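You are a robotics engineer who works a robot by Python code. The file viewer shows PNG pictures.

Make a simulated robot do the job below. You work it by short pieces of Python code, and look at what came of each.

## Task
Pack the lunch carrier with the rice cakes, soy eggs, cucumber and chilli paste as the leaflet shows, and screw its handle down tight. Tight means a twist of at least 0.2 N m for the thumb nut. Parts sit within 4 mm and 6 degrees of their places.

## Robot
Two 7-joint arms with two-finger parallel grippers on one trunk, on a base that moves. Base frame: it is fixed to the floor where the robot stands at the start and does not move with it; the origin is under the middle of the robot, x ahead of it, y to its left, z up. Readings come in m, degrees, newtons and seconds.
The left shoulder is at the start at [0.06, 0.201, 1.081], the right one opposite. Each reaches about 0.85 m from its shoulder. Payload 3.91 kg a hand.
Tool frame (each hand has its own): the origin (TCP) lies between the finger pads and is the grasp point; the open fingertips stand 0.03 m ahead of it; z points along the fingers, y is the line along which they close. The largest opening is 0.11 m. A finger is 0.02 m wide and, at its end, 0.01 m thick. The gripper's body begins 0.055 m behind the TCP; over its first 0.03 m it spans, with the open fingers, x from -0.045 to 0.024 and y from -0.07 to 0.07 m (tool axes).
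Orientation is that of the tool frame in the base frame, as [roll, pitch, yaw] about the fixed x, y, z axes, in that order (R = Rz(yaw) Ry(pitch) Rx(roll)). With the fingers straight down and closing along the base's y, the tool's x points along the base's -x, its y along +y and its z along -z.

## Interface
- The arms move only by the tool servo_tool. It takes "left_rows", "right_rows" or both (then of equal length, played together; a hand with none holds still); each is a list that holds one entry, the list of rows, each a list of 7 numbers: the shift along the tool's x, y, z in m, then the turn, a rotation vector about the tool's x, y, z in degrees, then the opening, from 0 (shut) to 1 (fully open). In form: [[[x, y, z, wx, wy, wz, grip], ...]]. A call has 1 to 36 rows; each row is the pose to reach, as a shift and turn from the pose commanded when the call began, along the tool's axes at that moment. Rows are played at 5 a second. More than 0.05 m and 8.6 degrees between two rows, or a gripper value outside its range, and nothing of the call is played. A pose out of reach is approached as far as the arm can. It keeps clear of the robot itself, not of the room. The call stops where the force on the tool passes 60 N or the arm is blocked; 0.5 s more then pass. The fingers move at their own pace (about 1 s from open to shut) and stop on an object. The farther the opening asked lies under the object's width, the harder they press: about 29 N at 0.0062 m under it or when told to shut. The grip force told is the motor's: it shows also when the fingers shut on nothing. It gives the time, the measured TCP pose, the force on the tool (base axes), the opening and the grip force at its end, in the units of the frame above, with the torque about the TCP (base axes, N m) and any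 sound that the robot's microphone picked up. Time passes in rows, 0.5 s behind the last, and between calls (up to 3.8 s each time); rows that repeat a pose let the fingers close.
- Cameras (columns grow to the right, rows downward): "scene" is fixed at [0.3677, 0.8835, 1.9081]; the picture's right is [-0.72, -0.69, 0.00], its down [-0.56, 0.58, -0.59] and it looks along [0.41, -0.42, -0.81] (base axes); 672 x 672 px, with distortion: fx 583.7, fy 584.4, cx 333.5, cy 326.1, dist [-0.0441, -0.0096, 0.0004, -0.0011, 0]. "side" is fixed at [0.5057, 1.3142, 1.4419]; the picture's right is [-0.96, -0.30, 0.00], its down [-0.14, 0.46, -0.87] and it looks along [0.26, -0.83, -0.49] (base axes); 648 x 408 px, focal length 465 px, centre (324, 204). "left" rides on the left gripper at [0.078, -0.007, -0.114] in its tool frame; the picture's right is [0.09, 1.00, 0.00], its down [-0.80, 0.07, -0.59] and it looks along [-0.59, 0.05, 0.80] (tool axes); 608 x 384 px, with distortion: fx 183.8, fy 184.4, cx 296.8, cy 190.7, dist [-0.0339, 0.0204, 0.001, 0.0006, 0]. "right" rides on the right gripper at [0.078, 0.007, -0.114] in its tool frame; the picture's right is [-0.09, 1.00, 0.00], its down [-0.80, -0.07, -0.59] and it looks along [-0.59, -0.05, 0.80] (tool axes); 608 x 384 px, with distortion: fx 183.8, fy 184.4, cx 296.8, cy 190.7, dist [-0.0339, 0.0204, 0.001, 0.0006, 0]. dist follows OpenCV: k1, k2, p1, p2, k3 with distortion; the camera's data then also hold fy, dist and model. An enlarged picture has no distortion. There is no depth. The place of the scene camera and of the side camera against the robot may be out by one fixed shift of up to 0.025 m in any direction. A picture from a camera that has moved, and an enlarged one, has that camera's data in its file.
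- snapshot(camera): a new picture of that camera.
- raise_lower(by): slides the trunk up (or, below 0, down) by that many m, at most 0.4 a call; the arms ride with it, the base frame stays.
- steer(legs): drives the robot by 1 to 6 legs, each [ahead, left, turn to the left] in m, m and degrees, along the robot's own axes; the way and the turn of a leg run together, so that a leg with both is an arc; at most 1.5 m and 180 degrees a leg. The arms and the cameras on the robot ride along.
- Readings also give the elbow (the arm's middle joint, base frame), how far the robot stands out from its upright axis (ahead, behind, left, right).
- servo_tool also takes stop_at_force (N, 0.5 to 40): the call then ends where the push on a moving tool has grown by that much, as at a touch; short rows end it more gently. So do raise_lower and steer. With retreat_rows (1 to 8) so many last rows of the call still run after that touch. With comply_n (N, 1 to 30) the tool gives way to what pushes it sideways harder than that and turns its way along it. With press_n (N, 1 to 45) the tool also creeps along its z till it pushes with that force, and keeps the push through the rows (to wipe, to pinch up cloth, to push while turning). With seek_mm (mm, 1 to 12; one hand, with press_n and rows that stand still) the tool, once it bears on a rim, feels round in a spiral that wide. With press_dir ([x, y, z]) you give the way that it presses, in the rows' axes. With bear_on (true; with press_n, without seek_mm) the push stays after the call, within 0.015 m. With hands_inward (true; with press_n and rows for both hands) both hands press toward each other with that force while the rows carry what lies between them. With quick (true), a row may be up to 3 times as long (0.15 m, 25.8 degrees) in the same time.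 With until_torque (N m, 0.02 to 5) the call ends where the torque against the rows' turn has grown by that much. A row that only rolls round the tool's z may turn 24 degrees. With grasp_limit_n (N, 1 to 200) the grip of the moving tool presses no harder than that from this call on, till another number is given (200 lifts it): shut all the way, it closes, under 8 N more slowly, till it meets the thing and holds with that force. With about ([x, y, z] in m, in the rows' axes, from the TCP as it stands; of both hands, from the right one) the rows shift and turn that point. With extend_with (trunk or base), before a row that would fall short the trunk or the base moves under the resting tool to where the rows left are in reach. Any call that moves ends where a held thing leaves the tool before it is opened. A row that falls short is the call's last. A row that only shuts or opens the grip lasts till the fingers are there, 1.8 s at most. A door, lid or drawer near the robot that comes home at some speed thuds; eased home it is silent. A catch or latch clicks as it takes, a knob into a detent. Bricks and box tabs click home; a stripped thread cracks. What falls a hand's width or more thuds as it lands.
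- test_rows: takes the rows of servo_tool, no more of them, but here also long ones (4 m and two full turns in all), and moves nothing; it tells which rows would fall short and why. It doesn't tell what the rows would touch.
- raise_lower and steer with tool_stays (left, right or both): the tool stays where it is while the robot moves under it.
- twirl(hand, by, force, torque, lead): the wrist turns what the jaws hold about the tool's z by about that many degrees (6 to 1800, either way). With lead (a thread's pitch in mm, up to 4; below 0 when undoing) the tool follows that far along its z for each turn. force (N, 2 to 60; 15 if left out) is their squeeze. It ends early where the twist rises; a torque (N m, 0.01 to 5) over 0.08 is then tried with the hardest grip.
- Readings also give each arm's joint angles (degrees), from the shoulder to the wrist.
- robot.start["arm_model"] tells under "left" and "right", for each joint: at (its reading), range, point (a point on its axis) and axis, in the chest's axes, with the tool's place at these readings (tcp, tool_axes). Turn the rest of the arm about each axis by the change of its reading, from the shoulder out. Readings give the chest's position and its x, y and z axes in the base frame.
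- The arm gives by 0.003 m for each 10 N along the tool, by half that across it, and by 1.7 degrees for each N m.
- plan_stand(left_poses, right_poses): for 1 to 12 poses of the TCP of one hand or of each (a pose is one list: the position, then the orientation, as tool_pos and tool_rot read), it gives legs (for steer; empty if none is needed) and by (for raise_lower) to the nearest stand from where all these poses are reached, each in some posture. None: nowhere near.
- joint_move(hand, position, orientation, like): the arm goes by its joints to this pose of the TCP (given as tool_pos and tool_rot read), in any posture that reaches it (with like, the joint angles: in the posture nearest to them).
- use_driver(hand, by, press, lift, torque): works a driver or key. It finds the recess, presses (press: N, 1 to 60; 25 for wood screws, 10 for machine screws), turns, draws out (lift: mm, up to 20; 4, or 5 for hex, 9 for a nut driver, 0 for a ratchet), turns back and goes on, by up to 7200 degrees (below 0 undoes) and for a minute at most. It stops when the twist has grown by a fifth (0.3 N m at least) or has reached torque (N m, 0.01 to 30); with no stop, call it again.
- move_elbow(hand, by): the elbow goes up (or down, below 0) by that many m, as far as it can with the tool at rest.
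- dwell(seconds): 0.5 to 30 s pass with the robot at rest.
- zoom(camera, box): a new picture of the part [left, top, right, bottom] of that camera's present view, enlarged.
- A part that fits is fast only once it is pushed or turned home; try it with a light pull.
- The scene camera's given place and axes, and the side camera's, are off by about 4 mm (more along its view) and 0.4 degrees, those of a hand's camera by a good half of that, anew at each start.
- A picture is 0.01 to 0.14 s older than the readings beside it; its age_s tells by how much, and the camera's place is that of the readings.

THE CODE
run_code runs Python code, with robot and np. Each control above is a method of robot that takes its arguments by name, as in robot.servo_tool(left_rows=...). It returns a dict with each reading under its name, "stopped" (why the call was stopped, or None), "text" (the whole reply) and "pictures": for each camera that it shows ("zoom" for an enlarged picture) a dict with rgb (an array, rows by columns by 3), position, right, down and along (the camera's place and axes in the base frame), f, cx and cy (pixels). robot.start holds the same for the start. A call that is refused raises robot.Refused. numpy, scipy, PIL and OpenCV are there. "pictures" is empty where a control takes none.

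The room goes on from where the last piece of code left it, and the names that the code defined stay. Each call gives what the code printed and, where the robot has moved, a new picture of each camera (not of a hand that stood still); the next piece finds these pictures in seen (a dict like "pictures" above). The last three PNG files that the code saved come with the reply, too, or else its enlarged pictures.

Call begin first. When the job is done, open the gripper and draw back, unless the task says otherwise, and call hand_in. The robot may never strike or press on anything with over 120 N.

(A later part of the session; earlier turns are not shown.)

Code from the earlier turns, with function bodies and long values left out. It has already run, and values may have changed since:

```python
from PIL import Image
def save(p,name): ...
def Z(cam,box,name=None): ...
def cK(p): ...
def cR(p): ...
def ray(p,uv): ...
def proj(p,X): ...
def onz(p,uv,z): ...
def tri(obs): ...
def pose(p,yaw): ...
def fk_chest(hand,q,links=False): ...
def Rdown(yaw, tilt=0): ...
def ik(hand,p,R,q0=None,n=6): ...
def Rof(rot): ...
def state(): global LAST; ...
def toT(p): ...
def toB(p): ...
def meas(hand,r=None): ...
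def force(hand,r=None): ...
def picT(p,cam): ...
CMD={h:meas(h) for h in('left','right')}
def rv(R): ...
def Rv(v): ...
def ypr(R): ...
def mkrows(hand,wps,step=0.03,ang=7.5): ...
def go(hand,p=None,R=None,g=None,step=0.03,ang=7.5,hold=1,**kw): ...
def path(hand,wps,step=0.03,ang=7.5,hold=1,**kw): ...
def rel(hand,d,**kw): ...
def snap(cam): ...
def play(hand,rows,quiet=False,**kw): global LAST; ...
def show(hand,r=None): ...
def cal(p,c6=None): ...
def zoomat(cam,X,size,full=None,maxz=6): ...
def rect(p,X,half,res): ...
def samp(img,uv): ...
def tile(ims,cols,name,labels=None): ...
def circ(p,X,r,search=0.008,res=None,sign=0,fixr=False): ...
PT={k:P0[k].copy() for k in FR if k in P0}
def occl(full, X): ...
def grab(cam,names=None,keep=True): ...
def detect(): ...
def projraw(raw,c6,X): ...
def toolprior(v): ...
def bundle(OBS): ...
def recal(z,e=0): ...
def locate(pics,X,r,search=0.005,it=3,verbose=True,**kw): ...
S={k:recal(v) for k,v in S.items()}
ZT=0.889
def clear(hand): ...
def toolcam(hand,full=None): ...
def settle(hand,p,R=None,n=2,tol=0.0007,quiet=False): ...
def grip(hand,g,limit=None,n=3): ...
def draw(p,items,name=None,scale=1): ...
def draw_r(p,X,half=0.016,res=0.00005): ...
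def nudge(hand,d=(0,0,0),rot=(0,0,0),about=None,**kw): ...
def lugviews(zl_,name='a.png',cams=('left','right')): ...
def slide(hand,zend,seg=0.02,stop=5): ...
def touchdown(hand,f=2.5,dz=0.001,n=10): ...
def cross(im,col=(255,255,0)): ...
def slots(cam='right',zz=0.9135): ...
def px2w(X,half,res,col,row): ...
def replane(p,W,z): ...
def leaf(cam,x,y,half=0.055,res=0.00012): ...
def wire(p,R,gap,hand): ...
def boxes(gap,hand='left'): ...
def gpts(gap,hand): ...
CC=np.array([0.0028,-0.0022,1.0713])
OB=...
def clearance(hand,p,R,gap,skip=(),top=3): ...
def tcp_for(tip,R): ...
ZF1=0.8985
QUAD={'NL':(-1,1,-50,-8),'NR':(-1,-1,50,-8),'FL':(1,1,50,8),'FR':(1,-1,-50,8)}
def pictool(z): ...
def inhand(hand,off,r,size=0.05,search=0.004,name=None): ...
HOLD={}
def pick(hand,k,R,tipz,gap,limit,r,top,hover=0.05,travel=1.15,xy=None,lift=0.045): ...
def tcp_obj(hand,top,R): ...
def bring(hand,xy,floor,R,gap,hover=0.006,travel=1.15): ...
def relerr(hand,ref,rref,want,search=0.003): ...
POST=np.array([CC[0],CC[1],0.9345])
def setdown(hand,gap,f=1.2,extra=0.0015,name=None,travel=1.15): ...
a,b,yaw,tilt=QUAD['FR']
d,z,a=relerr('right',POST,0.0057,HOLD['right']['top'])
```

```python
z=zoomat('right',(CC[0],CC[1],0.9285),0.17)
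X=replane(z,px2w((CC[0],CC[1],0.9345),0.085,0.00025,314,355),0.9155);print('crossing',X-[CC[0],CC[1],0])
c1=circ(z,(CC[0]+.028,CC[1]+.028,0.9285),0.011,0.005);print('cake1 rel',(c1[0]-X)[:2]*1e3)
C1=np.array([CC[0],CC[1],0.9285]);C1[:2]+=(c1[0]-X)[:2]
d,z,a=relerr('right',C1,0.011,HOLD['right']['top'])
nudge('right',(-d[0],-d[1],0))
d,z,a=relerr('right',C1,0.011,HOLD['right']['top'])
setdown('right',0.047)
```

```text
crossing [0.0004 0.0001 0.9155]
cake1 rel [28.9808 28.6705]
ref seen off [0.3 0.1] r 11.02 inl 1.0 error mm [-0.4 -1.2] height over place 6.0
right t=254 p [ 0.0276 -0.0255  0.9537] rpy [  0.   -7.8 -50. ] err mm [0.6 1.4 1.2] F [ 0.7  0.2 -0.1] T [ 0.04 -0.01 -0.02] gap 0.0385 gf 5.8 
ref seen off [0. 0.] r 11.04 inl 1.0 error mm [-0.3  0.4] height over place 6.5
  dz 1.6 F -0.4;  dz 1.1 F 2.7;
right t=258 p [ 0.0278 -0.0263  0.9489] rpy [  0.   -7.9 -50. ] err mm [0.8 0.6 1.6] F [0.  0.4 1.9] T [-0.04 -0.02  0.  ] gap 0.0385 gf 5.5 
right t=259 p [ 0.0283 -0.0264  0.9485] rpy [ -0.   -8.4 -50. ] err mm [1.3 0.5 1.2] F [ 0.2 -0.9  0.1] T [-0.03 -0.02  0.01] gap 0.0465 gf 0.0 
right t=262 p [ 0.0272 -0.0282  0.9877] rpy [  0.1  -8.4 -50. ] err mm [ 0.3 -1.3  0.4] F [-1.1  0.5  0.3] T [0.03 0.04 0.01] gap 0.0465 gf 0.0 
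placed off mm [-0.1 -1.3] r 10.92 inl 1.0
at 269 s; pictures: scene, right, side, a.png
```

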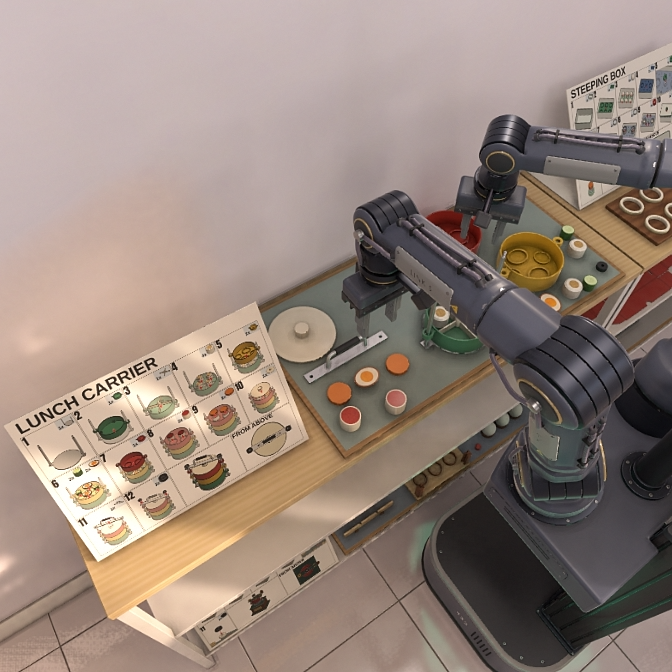

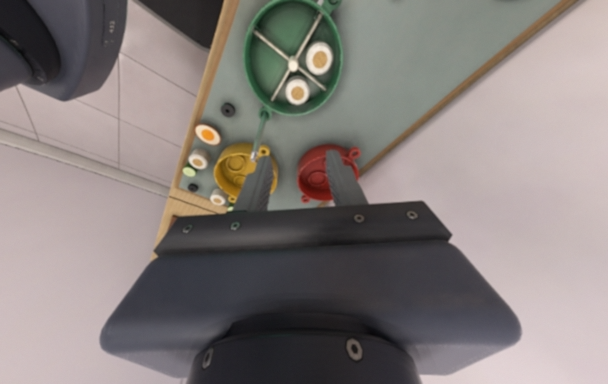

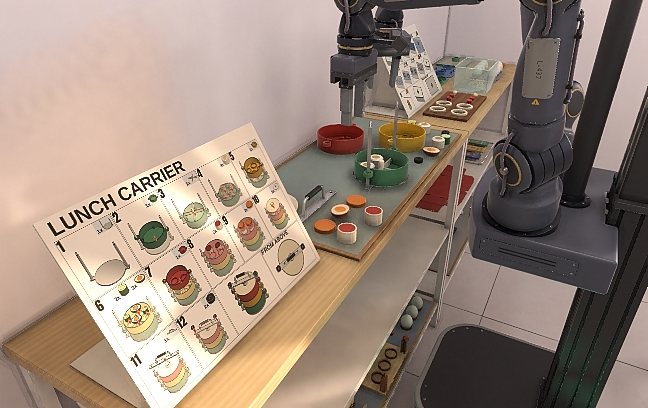

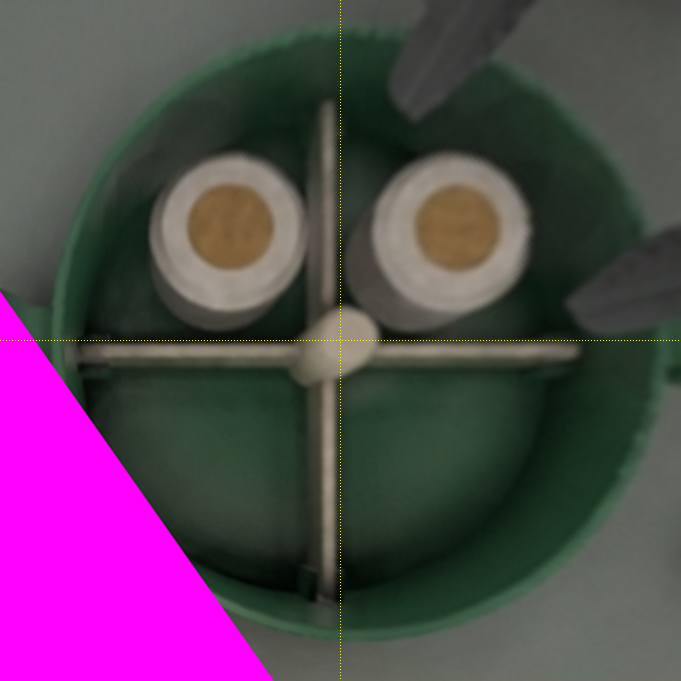

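```python
OB['c2']=(CC[0]+.028,CC[1]-.028,0,0.02,0.9285)
pick('right','rice3',Rdown(10,-8),ZT+0.0195,0.054,6,0.011,0.9186)
a,b,yaw,tilt=QUAD['NL']
bring('right',(CC[0]+a*.028,CC[1]+b*.028),ZF1,Rdown(yaw,tilt),0.047)
d,z,a=relerr('right',C1,0.011,HOLD['right']['top'])
```

```text
clear [(11.1, 'yelR', 'fin+'), (15.9, 'yel', 'fin+'), (20.1, 'cuc2', 'tip-')]
seen off mm [ 0.6 -0.5] 1.0
settled [ 0.013  -0.3781  0.9386] [-0.32  8.09 10.31] off mm [0.2 0.3 0.4]
right t=283 p [ 0.0134 -0.3778  0.9389] rpy [-0.1  8.1 10.3] err mm [0.9 1.2 0.9] F [0.6 0.3 1.7] T [-0.02  0.01  0.  ] gap 0.0386 gf 7.0 
in hand mm [ 1.9  0.2 20.4] expected [ 1.4  0.2 20.3] r 10.87 inl 1.0
right t=284 p [ 0.0136 -0.3786  0.9841] rpy [ 0.   8.2 10.4] err mm [1.1 0.4 1.1] F [-0.7 -0.6  0. ] T [ 0.01 -0.03  0.01] gap 0.0386 gf 7.8 
in hand mm [ 1.9  0.2 20.4] expected [ 1.4  0.2 20.3] r 10.87 inl 1.0
clear (5.7, 'c1', 'tip+')
settled [-0.0233  0.0212  0.9533] [  0.01   7.91 -50.35] off mm [-1.1 -0.9 -0.7]
in hand mm [ 1.9  0.2 20.4] expected [ 1.9  0.2 20.4] r 10.88 inl 1.0
ref seen off [-1.4  0.5] r 11.15 inl 0.42 error mm [ 0.4 -0.8] height over place 5.7
at 302 s; pictures: scene, right, side, a.png, b.png
```

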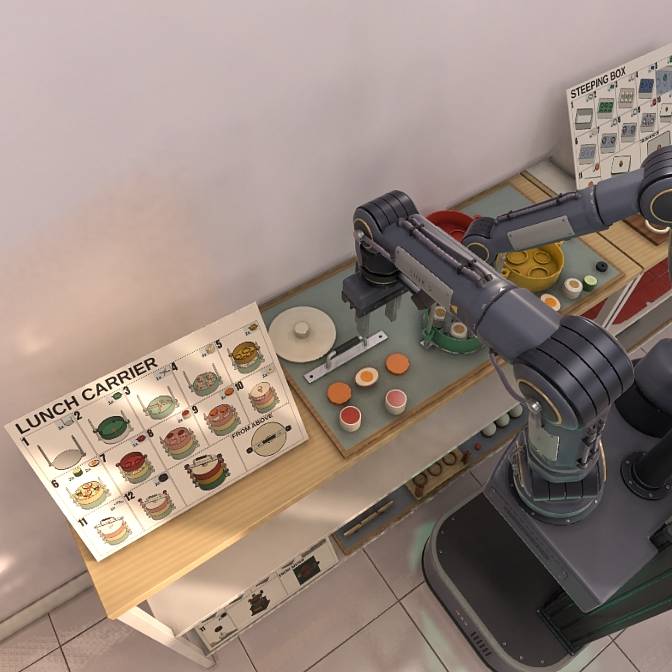

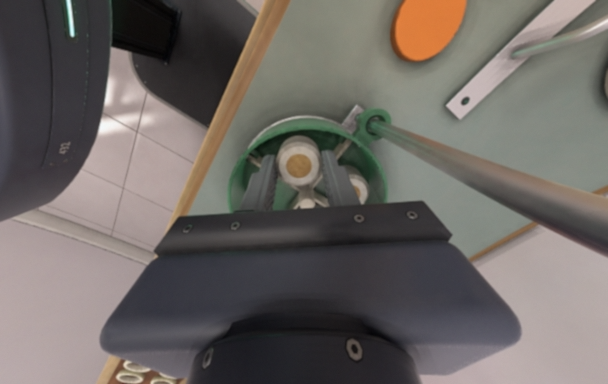

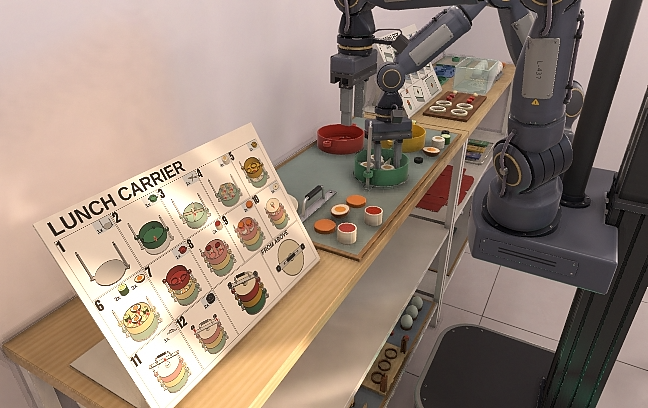

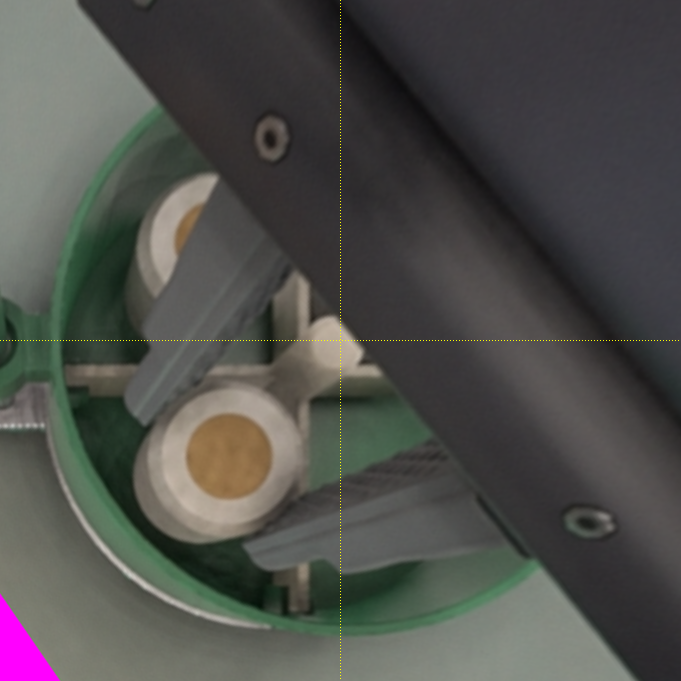

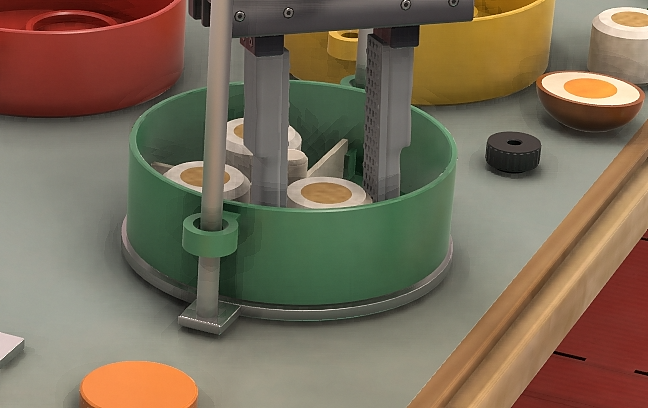

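```python
nudge('right',(-0.0002,0.0008,0))
setdown('right',0.046,name='c.png')
OB['c3']=(CC[0]-.028,CC[1]+.028,0,0.02,0.9285)
print([(yaw,)+clearance('right',tcp_for((*PT['rice2'][:2],ZT+0.02),Rdown(yaw,-8)),Rdown(yaw,-8),0.052,skip=('rice2',),top=1)[0][:2] for yaw in range(25,60,5)])
pick('right','rice2',Rdown(40,-8),ZT+0.0195,0.052,6,0.011,0.9186)
a,b,yaw,tilt=QUAD['NR']
bring('right',(CC[0]+a*.028,CC[1]+b*.028),ZF1,Rdown(yaw,tilt),0.046)
Image.open('c.png').save('d.png')
```

```text
right t=302 p [-0.0224  0.0226  0.9527] rpy [  0.    7.9 -50.3] err mm [0.6 0.1 0.6] F [-0.3 -0.5 -1.7] T [0.   0.03 0.02] gap 0.0386 gf 7.2 
  dz 1.2 F 0.1;  dz 0.8 F 1.0;  dz 0.8 F 4.1;
right t=307 p [-0.0226  0.0215  0.9489] rpy [  0.    7.8 -50.3] err mm [ 0.4 -1.   1.8] F [ 0.9 -0.5  3.8] T [-0.01  0.04  0.02] gap 0.0386 gf 6.9 
right t=309 p [-0.022   0.0212  0.9499] rpy [ -0.1   7.9 -50.4] err mm [ 1.  -1.4  2.8] F [-0.6  0.2  0. ] T [0.01 0.02 0.03] gap 0.0458 gf 0.0 
right t=311 p [-0.0227  0.0228  0.9875] rpy [ -0.1   7.9 -50.4] err mm [0.3 0.3 0.4] F [0.5 0.  0.7] T [-0.    0.01  0.01] gap 0.0458 gf 0.1 
placed off mm [ 0.1 -0.4] r 11.05 inl 1.0
[(25, 4.0, 'cuc1'), (30, 7.2, 'cuc1'), (35, 10.0, 'cuc1'), (40, 12.6, 'cuc1'), (45, 11.3, 'yel'), (50, 8.1, 'yel'), (55, 5.2, 'yel')]
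clear [(12.6, 'cuc1', 'tip-'), (13.8, 'egg1', 'tip+'), (14.7, 'yel', 'fin-')]
seen off mm [ 1.1 -0.4] 1.0
settled [-0.0667 -0.276   0.9378] [-0.01  8.3  39.63] off mm [-0.3 -0.6 -0.4]
right t=332 p [-0.0667 -0.2759  0.9385] rpy [-0.1  8.2 39.9] err mm [0.5 0.1 1.6] F [-0.1 -0.2  1.2] T [-0.04 -0.01 -0.02] gap 0.0387 gf 7.2 
in hand mm [ 0.9  0.1 19.5] expected [ 0.8  0.3 19.5] r 10.92 inl 1.0
right t=333 p [-0.0676 -0.2756  0.9828] rpy [-0.1  8.2 39.9] err mm [-0.3  0.4  0.9] F [0.2 0.4 0.6] T [ 0.02 -0.02  0.  ] gap 0.0387 gf 8.0 
in hand mm [ 0.9  0.1 19.5] expected [ 0.8  0.3 19.5] r 10.92 inl 1.0
clear (6.8, 'c2', 'tip-')
settled [-0.0229 -0.0268  0.9532] [ 0.02  8.07 50.17] off mm [-0.   0.6 -0.1]
in hand mm [ 0.9  0.1 19.5] expected [ 0.9  0.1 19.5] r 10.92 inl 1.0
at 351 s; pictures: scene, right, side, a.png, b.png, d.png
```

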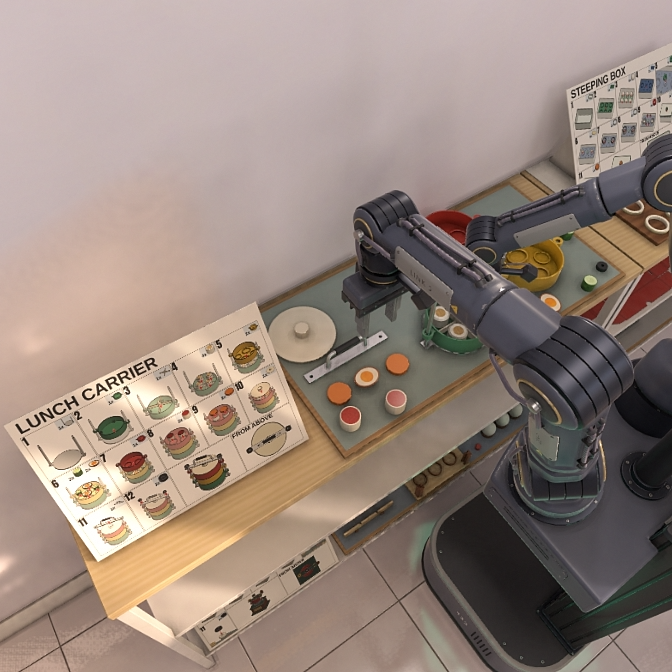

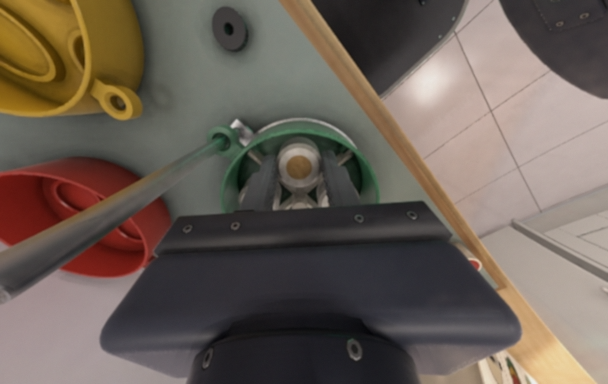

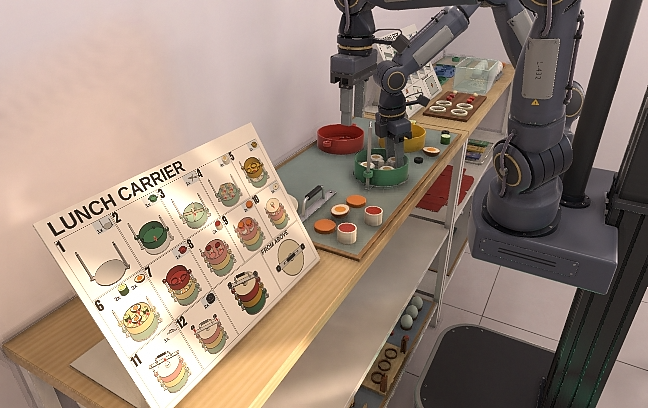

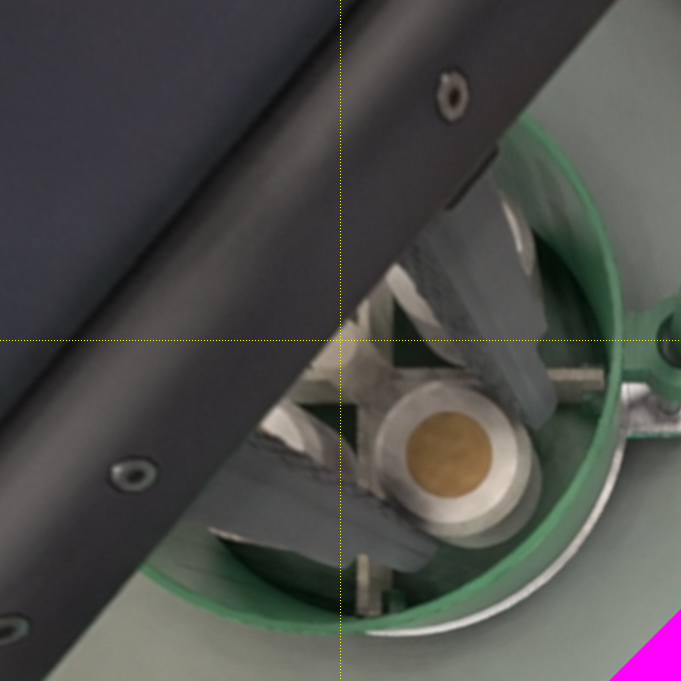

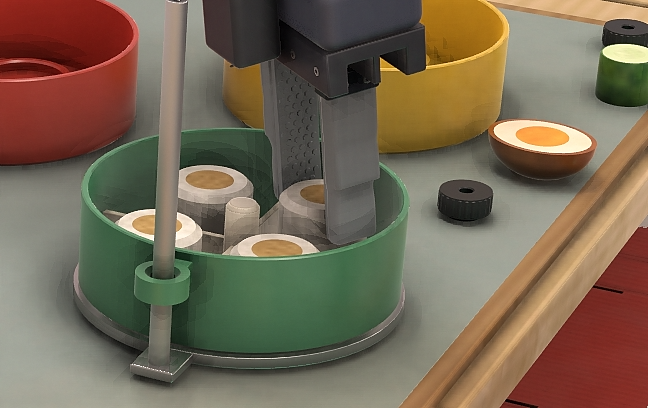

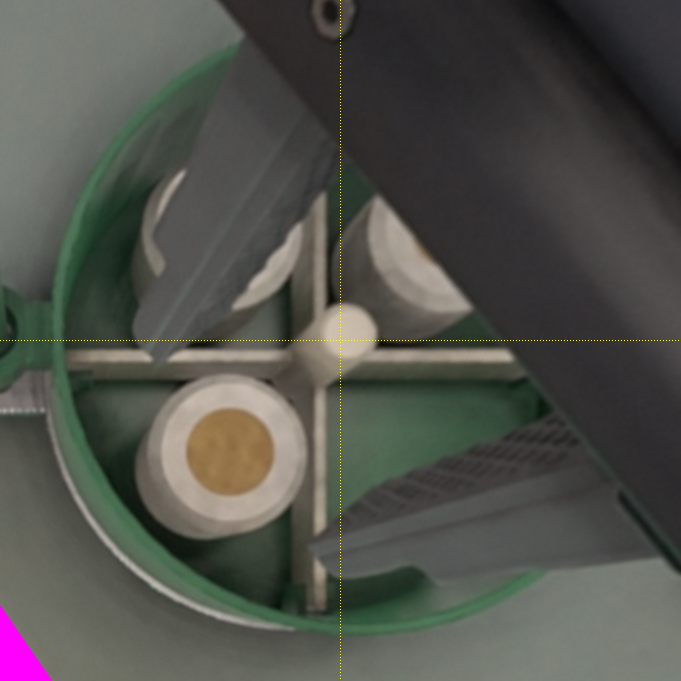

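```python
nudge('right',(-0.0008,0.0,0))
setdown('right',0.046,name='c.png')
go('right',(0.05,-0.01,1.13),Rdown(0,-10),hold=3)
z=zoomat('right',(CC[0],CC[1],0.9285),0.15)
Image.fromarray(cross(rect(z,(CC[0],CC[1],0.9285),0.085,0.0002))).save('a.png')
for a_,b_ in((1,1),(1,-1),(-1,1),(-1,-1)):
    c=circ(z,(CC[0]+.028*a_,CC[1]+.028*b_,0.9285),0.011,0.005);print(np.round((c[0]-CC)[:2]*1e3,1),np.round(c[1:],4))
print(circ(z,(CC[0],CC[1],0.940),0.072,0.003,res=0.0002))
```

```text
right t=351 p [-0.0227 -0.0286  0.9527] rpy [-0.1  8.  50.2] err mm [ 1.4 -1.1  0.1] F [ 0.3 -1.2 -0.5] T [-0.03  0.01  0.  ] gap 0.0387 gf 7.5 
  dz 1.8 F 0.4;  dz 1.8 F 0.1;  dz 1.3 F 1.8;
right t=356 p [-0.0237 -0.0272  0.9483] rpy [-0.1  8.1 50.2] err mm [0.4 0.2 0.8] F [-0.7 -0.1  1.2] T [-0.01 -0.   -0.01] gap 0.0387 gf 7.5 
right t=357 p [-0.0233 -0.0271  0.9486] rpy [-0.1  8.1 50.2] err mm [0.8 0.3 1.1] F [-0.5  0.2 -0.1] T [ 0.    0.   -0.02] gap 0.0456 gf 0.0 
right t=359 p [-0.0227 -0.0289  0.9878] rpy [-0.   8.1 50.2] err mm [ 1.5 -1.5  0.3] F [-0.6 -0.4 -0.1] T [ 0.01 -0.02  0.02] gap 0.0456 gf 0.1 
placed off mm [0.1 0.7] r 10.9 inl 1.0
right t=368 p [ 0.0507 -0.0095  1.1311] rpy [-0.   9.9 -0.1] err mm [0.7 0.5 1.1] F [0.1 0.  0.5] T [ 0.    0.   -0.01] gap 0.0456 gf 0.1 
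[28.5 29.3] [0.0109 0.     1.    ]
[ 28.  -27.6] [0.0109 0.     1.    ]
[-27.6  28.2] [0.0109 0.     1.    ]
[-28.5 -27.1] [0.0109 0.     1.    ]
(array([ 0.0027, -0.0014,  0.94  ]), np.float64(0.07154021344324484), np.float64(0.00010648199790567189), np.float64(0.9222222222222223))
at 368 s; pictures: scene, right, side, c.png, a.png
```

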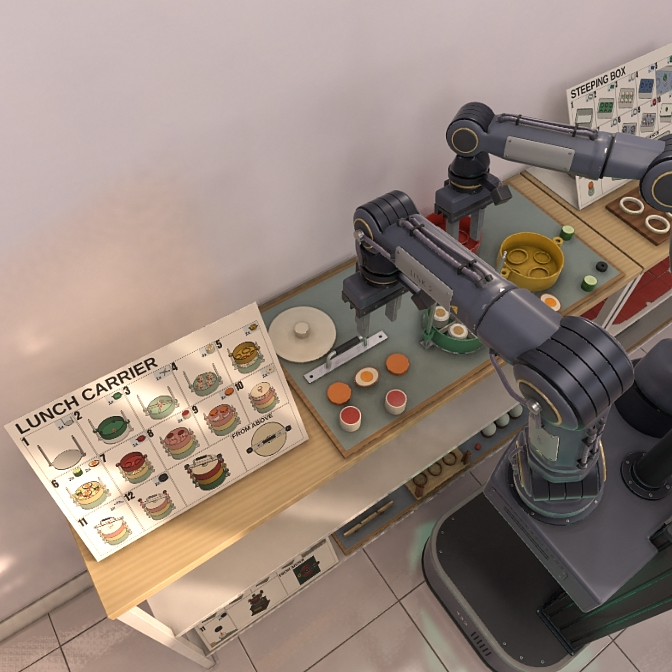

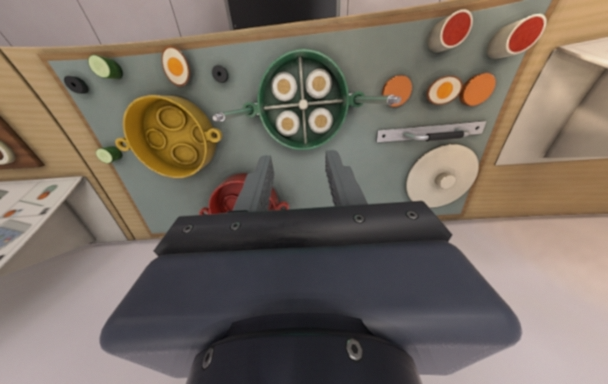

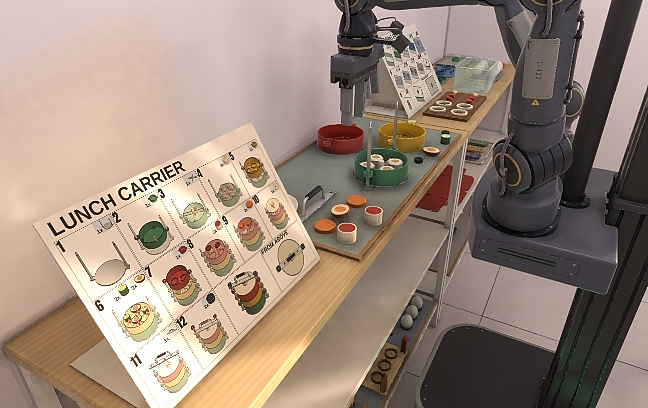

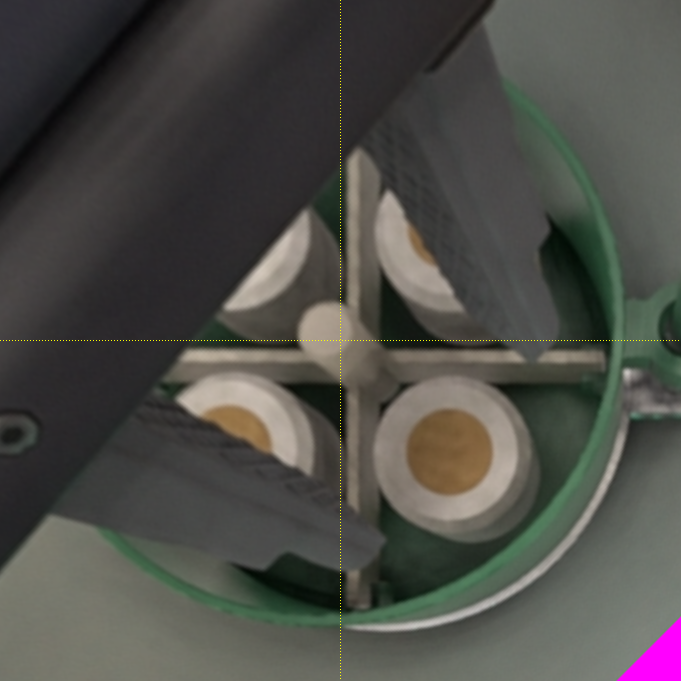

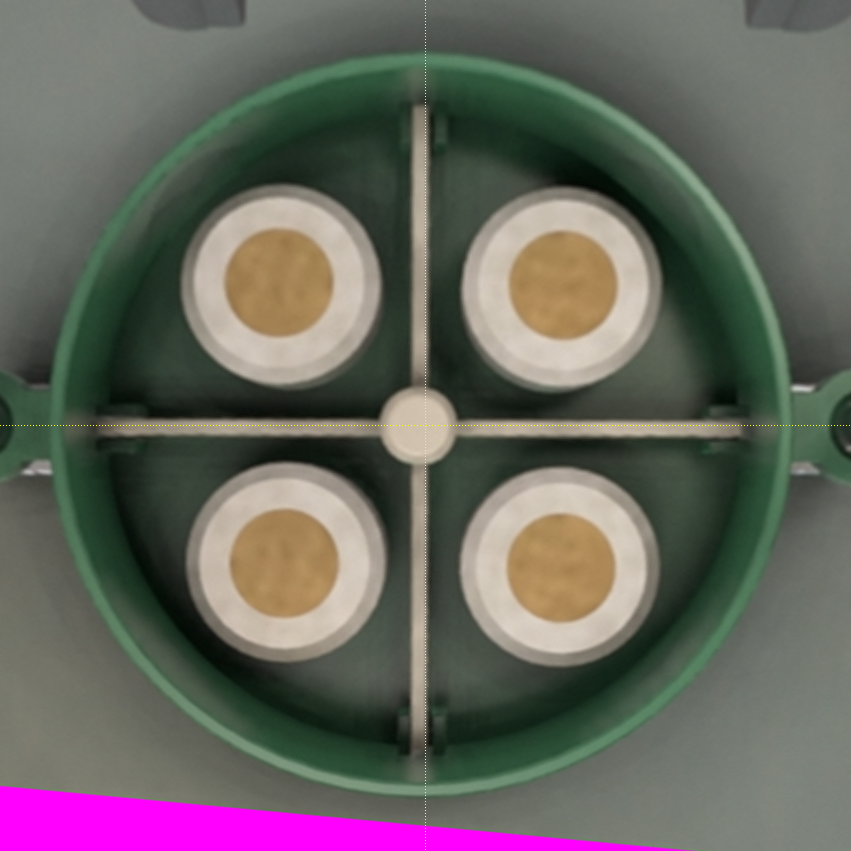

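```python
go('right',(0.05,-0.1,1.15),step=0.03,quiet=True)
go('right',(0.085,-0.257,1.07),Rdown(0,-10),step=0.03,hold=3)
YC=np.array([0.0381,-0.2496,0.934])
zy=zoomat('right',YC,0.17)
for nm,X,r_ in[('rim',YC,0.072),('lugL',YC+[0,0.087,-0.003],0.0115),('lugR',YC+[0,-0.087,-0.003],0.0115)]: print(nm,circ(zy,X,r_,0.003,res=0.0002))
for zz in(0.897,0.899,0.901):
    print(zz,[ (np.round((c[0]-YC)[:2]*1e3,1),round(c[1]*1e3,1),round(c[3],2)) for c in (circ(zy,(YC[0],YC[1]+s*0.047,zz),0.0185,0.003) for s in(1,-1))])
Image.fromarray(cross(rect(zy,(YC[0],YC[1],0.899),0.1,0.0002))).save('a.png')
go('right',(0.2,-0.15,1.07),Rdown(0,-5),step=0.03,hold=3)
RC=np.array([0.1975,-0.1443,0.934]);zr_=zoomat('right',RC,0.17)
for nm,X,r_ in[('rim',RC,0.072),('lugL',RC+[0,0.087,-0.003],0.0115),('lugR',RC+[0,-0.087,-0.003],0.0115)]: print(nm,circ(zr_,X,r_,0.003,res=0.0002))
Image.fromarray(cross(rect(zr_,(RC[0],RC[1],0.899),0.1,0.0002))).save('b.png')
tile([cross(rect(S['yel'],(YC[0],YC[1],0.899),0.1,0.0004)),cross(rect(S['red'],(RC[0],RC[1],0.899),0.1,0.0004))],2,'c.png')
```

```text
right t=372 p [ 0.0858 -0.2573  1.0726] rpy [-0.   9.9 -0. ] err mm [ 0.8 -0.3  2.6] F [ 1.   0.4 -0.3] T [ 0.    0.   -0.03] gap 0.0456 gf 0.1 
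rim (array([ 0.0371, -0.2492,  0.934 ]), np.float64(0.07163600878733517), np.float64(6.870459606926124e-05), np.float64(0.9222222222222223))
lugL (array([ 0.0368, -0.1628,  0.931 ]), np.float64(0.011531233343197953), np.float64(7.042967274097965e-05), np.float64(0.8111111111111111))
lugR (array([ 0.0375, -0.3357,  0.931 ]), np.float64(0.011555089526872325), np.float64(6.139904585270796e-05), np.float64(0.7555555555555555))
0.897 [(array([-1.2, 47.3]), np.float64(19.4), np.float64(1.0)), (array([ -0.8, -46.6]), np.float64(19.5), np.float64(1.0))]
0.899 [(array([-1.2, 47. ]), np.float64(19.3), np.float64(1.0)), (array([ -0.9, -46.3]), np.float64(19.3), np.float64(1.0))]
0.901 [(array([-1.3, 46.7]), np.float64(19.2), np.float64(1.0)), (array([ -0.9, -46. ]), np.float64(19.2), np.float64(1.0))]
right t=374 p [ 0.1993 -0.1488  1.0706] rpy [ 0.1  4.8 -0. ] err mm [-0.7  1.2  0.6] F [ 0.2 -0.4 -0.7] T [0.01 0.03 0.01] gap 0.0456 gf 0.1 
rim (array([ 0.1981, -0.1442,  0.934 ]), np.float64(0.07170571305863285), np.float64(7.23175256206009e-05), np.float64(0.7888888888888889))
lugL (array([ 0.1977, -0.0578,  0.931 ]), np.float64(0.011462310327223217), np.float64(5.1938234338064906e-05), np.float64(0.6777777777777778))
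lugR (array([ 0.1983, -0.2307,  0.931 ]), np.float64(0.011515839656869023), np.float64(5.4626780449204105e-05), np.float64(0.7444444444444445))
at 374 s; pictures: scene, right, side, a.png, b.png, c.png
```

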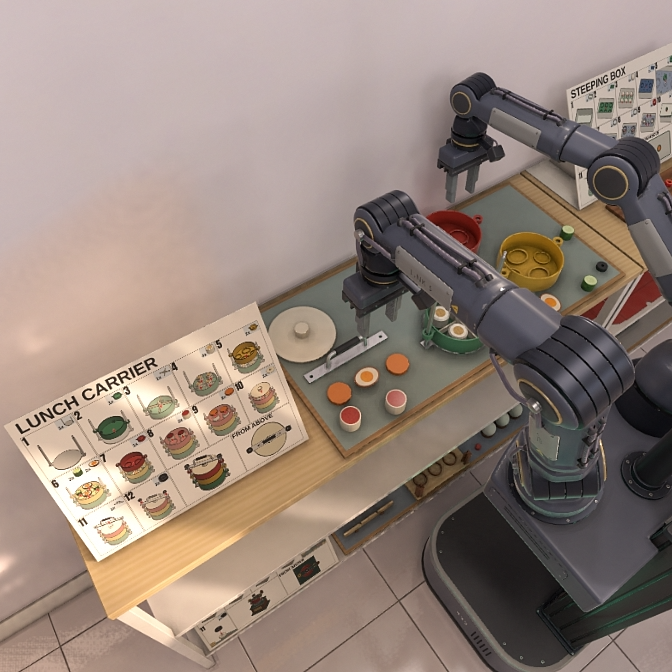

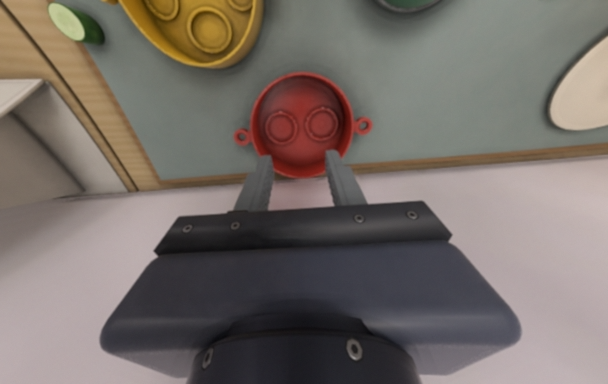

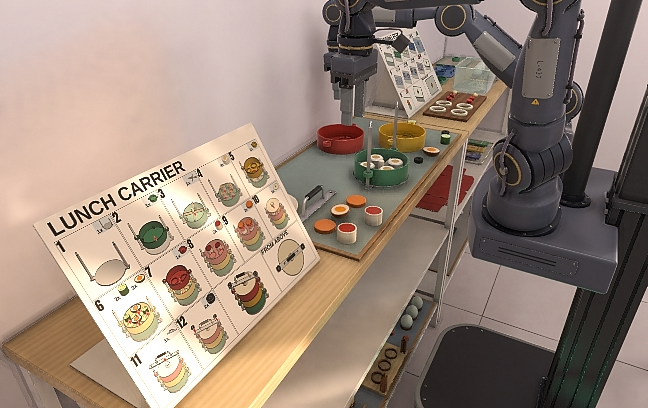

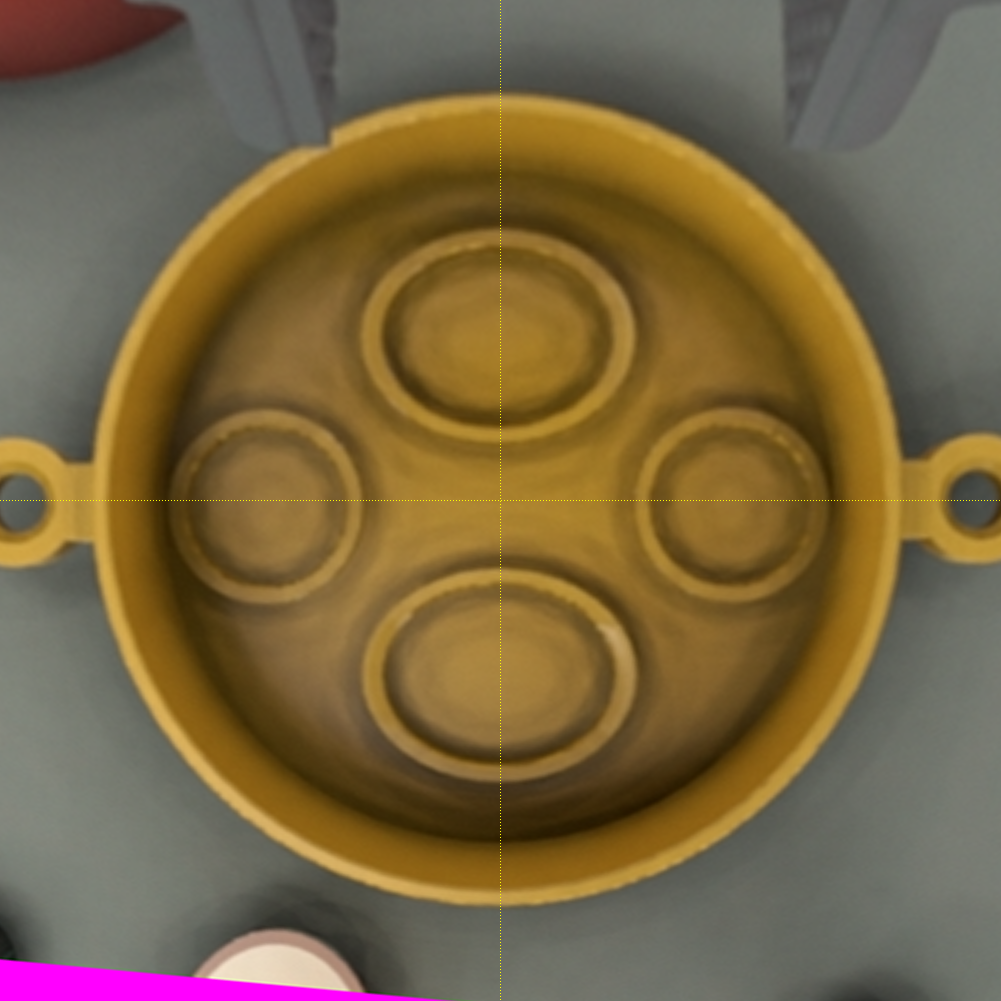

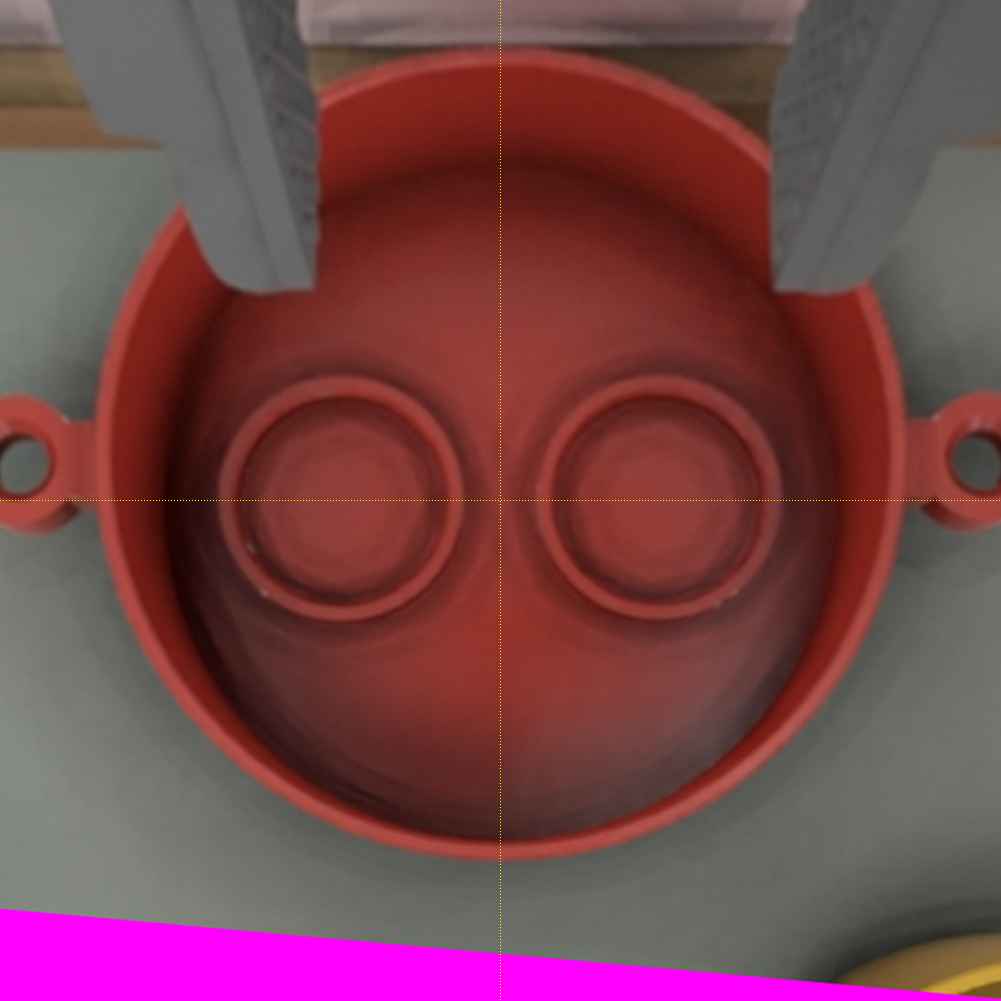

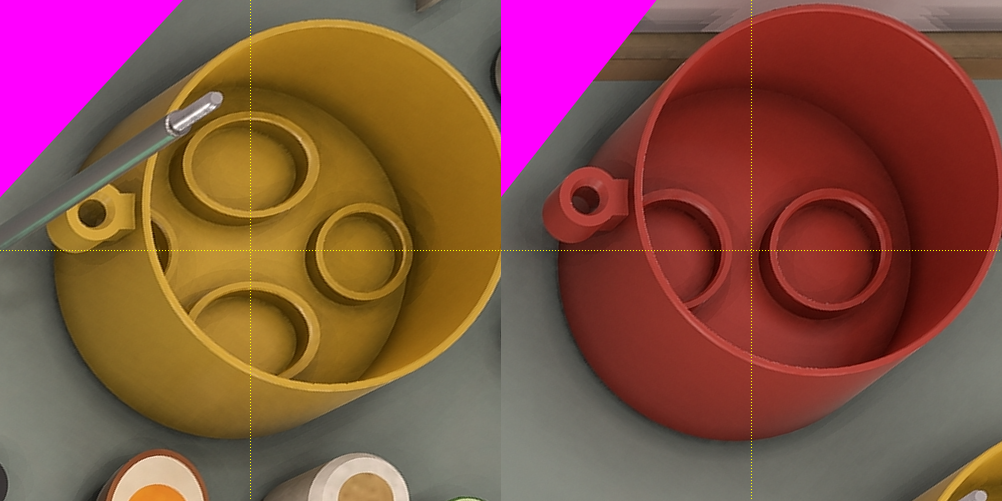

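```python
def picktin(hand,C,name,yaw):
    R=Rdown(yaw);p=np.array([C[0]-0.0705,C[1],0.940])
    print('clear',clearance(hand,p,R,0.024,skip=(name,)))
    cur=CMD[hand][0]
    path(hand,[((cur[0],cur[1],max(cur[2],1.07)),None,0.024/0.11),((p[0],p[1],1.07),R)],step=0.03,quiet=True)
    go(hand,p+[0,0,0.035],step=0.025,hold=2,quiet=True);settle(hand,p+[0,0,0.035],R,n=1)
    r_=rel(hand,(0,0,-0.035),step=0.005,stop_at_force=4,hold=2,quiet=True);assert not r_['stopped']
    settle(hand,p,R,n=1)
    grip(hand,0.0,limit=200,n=5)
    T0=toolcam(hand)[0];s=1 if yaw<0 else -1
    L=np.array([C[0],C[1]+s*0.087,0.931]);full=cal(snap(hand));p2,R2=pictool(full)
    off=R2.T@(L-toolcam(hand)[0]);o0=inhand(hand,off,0.0075,size=0.03,search=0.003)
    rel(hand,(0,0,0.03),step=0.008,hold=4)
    o=inhand(hand,o0,0.0075,size=0.03,search=0.003,name='a.png')
    HOLD[hand]=dict(k=name,off=o,r=0.0075,dz=T0[2]-0.934)
YC=np.array([0.0376,-0.2494,0.934])
picktin('right',YC,'yel',90.2);print(clear('right'))
```

```text
clear [(11.4, 'egg1', 'tip+'), (54.1, 'cuc1', 'tip+'), (76.2, 'yelL', 'fin-')]
settled [-0.0323 -0.2491  0.9753] [ 0.1  -0.11 90.09] off mm [0.6 0.3 0.3]
settled [-0.0313 -0.2492  0.9405] [-0.04  0.02 90.31] off mm [1.6 0.2 0.5]
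right t=385 p [-0.0329 -0.2495  0.9401] rpy [ 0.   0.  90.2] err mm [1.  0.1 1.1] F [-0.8 -1.   0.4] T [-0.04 -0.03 -0.04] gap 0.0044 gf 28.3 
in hand mm [ 87.2 -70.2   9. ] expected [ 87.4 -69.3   9. ] r 7.43 inl 0.82
right t=387 p [-0.0351 -0.2487  0.9696] rpy [-0.1 -0.1 90.3] err mm [-1.2  0.8  0.6] F [-0.7 -0.7 -2.3] T [ 0.    0.12 -0.01] gap 0.0044 gf 28.8 
in hand mm [ 87.  -70.4   9. ] expected [ 87.2 -70.2   9. ] r 7.41 inl 0.84
(array([-0.2474, -0.3327,  1.3893]), array([-0.0358, -0.2493,  1.1756]), array([-0.0355, -0.2488,  0.9706]))
at 387 s; pictures: scene, right, side, a.png
```

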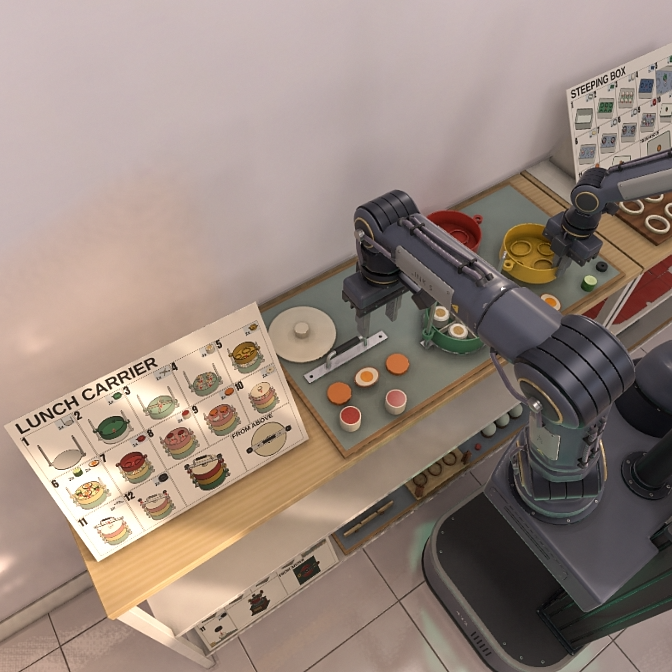

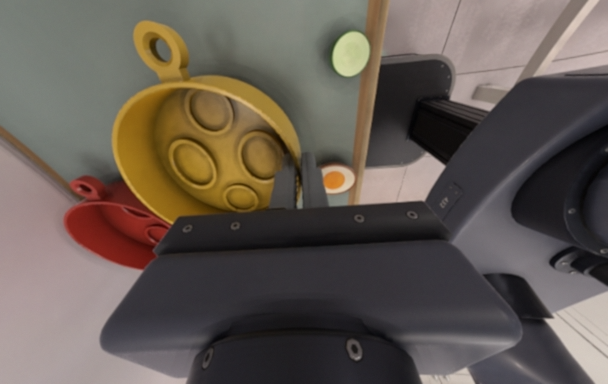

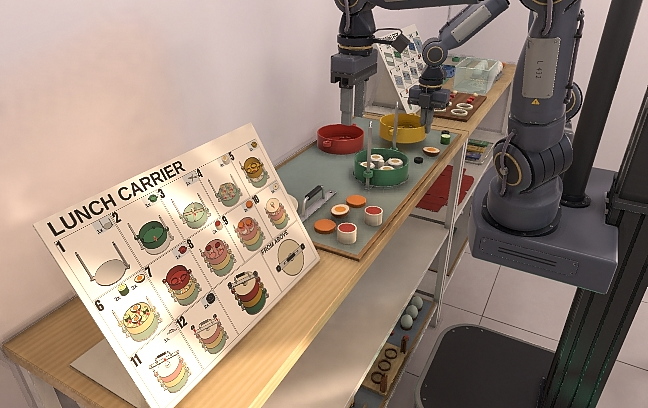

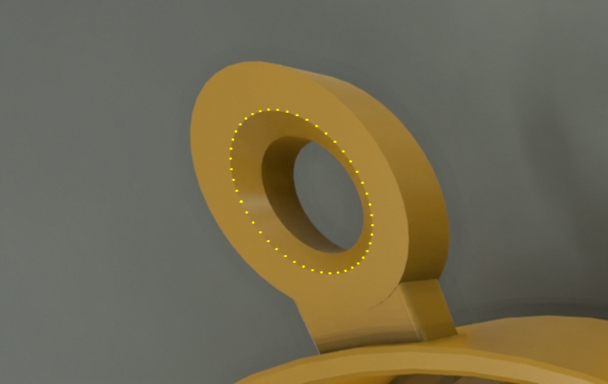

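```python
RODL=np.array([0.0023,0.0847,1.0713]);RODR=np.array([0.0036,-0.0891,1.0713])
def tin_over(hand,yaw):
    R=Rdown(yaw);o=HOLD[hand]['off'];Rd_=RODR if yaw>0 else RODL
    p=np.array([Rd_[0],Rd_[1],1.0715])-R@o;cur=CMD[hand][0]
    r_=path(hand,[((cur[0],cur[1],1.145),None),((p[0],p[1],1.145),R)],step=0.018,quiet=True,hold=2);assert not r_['stopped']
    r_=go(hand,(p[0],p[1],p[2]+0.018),step=0.008,stop_at_force=4,hold=2,quiet=True);assert not r_['stopped']
    settle(hand,p+[0,0,0.018],R,n=2)
    r_=rel(hand,(0,0,p[2]-toolcam(hand)[0][2]),step=0.003,stop_at_force=3,hold=3)
def lugviews(zl_,name='a.png',cams=('left','right')):
    out=[];ims=[]
    for cam,Rd in zip(cams,(RODL,RODR)):
        z=zoomat(cam,[Rd[0],Rd[1],zl_],0.03)
        a=circ(z,[Rd[0],Rd[1],zl_],0.0075,0.003,res=0.0001);t=circ(z,a[0],0.002,0.004,res=0.00005)
        par=((a[0]-z['position'])[:2]/(z['position'][2]-zl_))
        print(cam,'lug',a[0],np.round(a[1:],4),'tip',t[0],np.round(t[1:],4),'tip-lug mm',np.round((t[0]-a[0])*1e3,2),'parallax',np.round(par,2));ims.append(draw_r(z,a[0]));out.append(((t[0]-a[0])[:2],par))
    tile(ims,2,name)
    # shift u, v, turn, and the tips' height over the lugs
    A=np.array([[1,0,-0.087,out[0][1][0]],[0,1,0,out[0][1][1]],[1,0,0.087,out[1][1][0]],[0,1,0,out[1][1][1]]]);x=np.linalg.solve(A,np.r_[out[0][0],out[1][0]])
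    print('move mm',np.round(x[:2]*1e3,2),'turn',round(np.degrees(x[2]),2),'tips over lugs mm',round(x[3]*1e3,2));return x
go('left',(0.02,0.23,1.11),Rdown(0),g=0.2,hold=2)
tin_over('right',90.35)
x=lugviews(1.0715)
```

```text
left t=389 p [0.0206 0.2274 1.109 ] rpy [-0.2  0.2  0.2] err mm [ 0.6 -2.6 -1. ] F [ 0.  -0.1  0. ] T [ 0.03 -0.   -0.01] gap 0.032 gf 0.1 
settled [-0.0678 -0.0026  1.0976] [-0.1  -0.07 90.3 ] off mm [-0.4 -0.1 -0.9]
right t=400 p [-0.0682 -0.0022  1.0836] rpy [-0.1  0.  90.2] err mm [0. 0. 0.] F [ 0.9 -0.1 -1.4] T [-0.01  0.17 -0.04] gap 0.0042 gf 28.8 STOP stopped in row 7 (right hand): the force on the tool changed by as much as was asked; the commanded pose now lies on the row's line, as far along as the tool got
   > stopped in row 7 (right hand): the force on the tool changed by as much as was asked; the commanded pose now lies on the row's line, as far along as the tool got
left lug [-0.0013  0.0847  1.0715] [0.0075 0.     0.9222] tip [0.0021 0.0838 1.0715] [0.002 0.    1.   ] tip-lug mm [ 3.37 -0.85  0.  ] parallax [ 0.37 -0.9 ]
right lug [ 0.0059 -0.0893  1.0715] [0.0074 0.     0.9778] tip [ 0.0039 -0.0895  1.0715] [0.002 0.    1.   ] tip-lug mm [-1.94 -0.14  0.  ] parallax [ 0.61 -0.07]
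move mm [ 0.3  -0.08] turn -1.81 tips over lugs mm 0.85
at 400 s; pictures: scene, right, left, side, a.png
```

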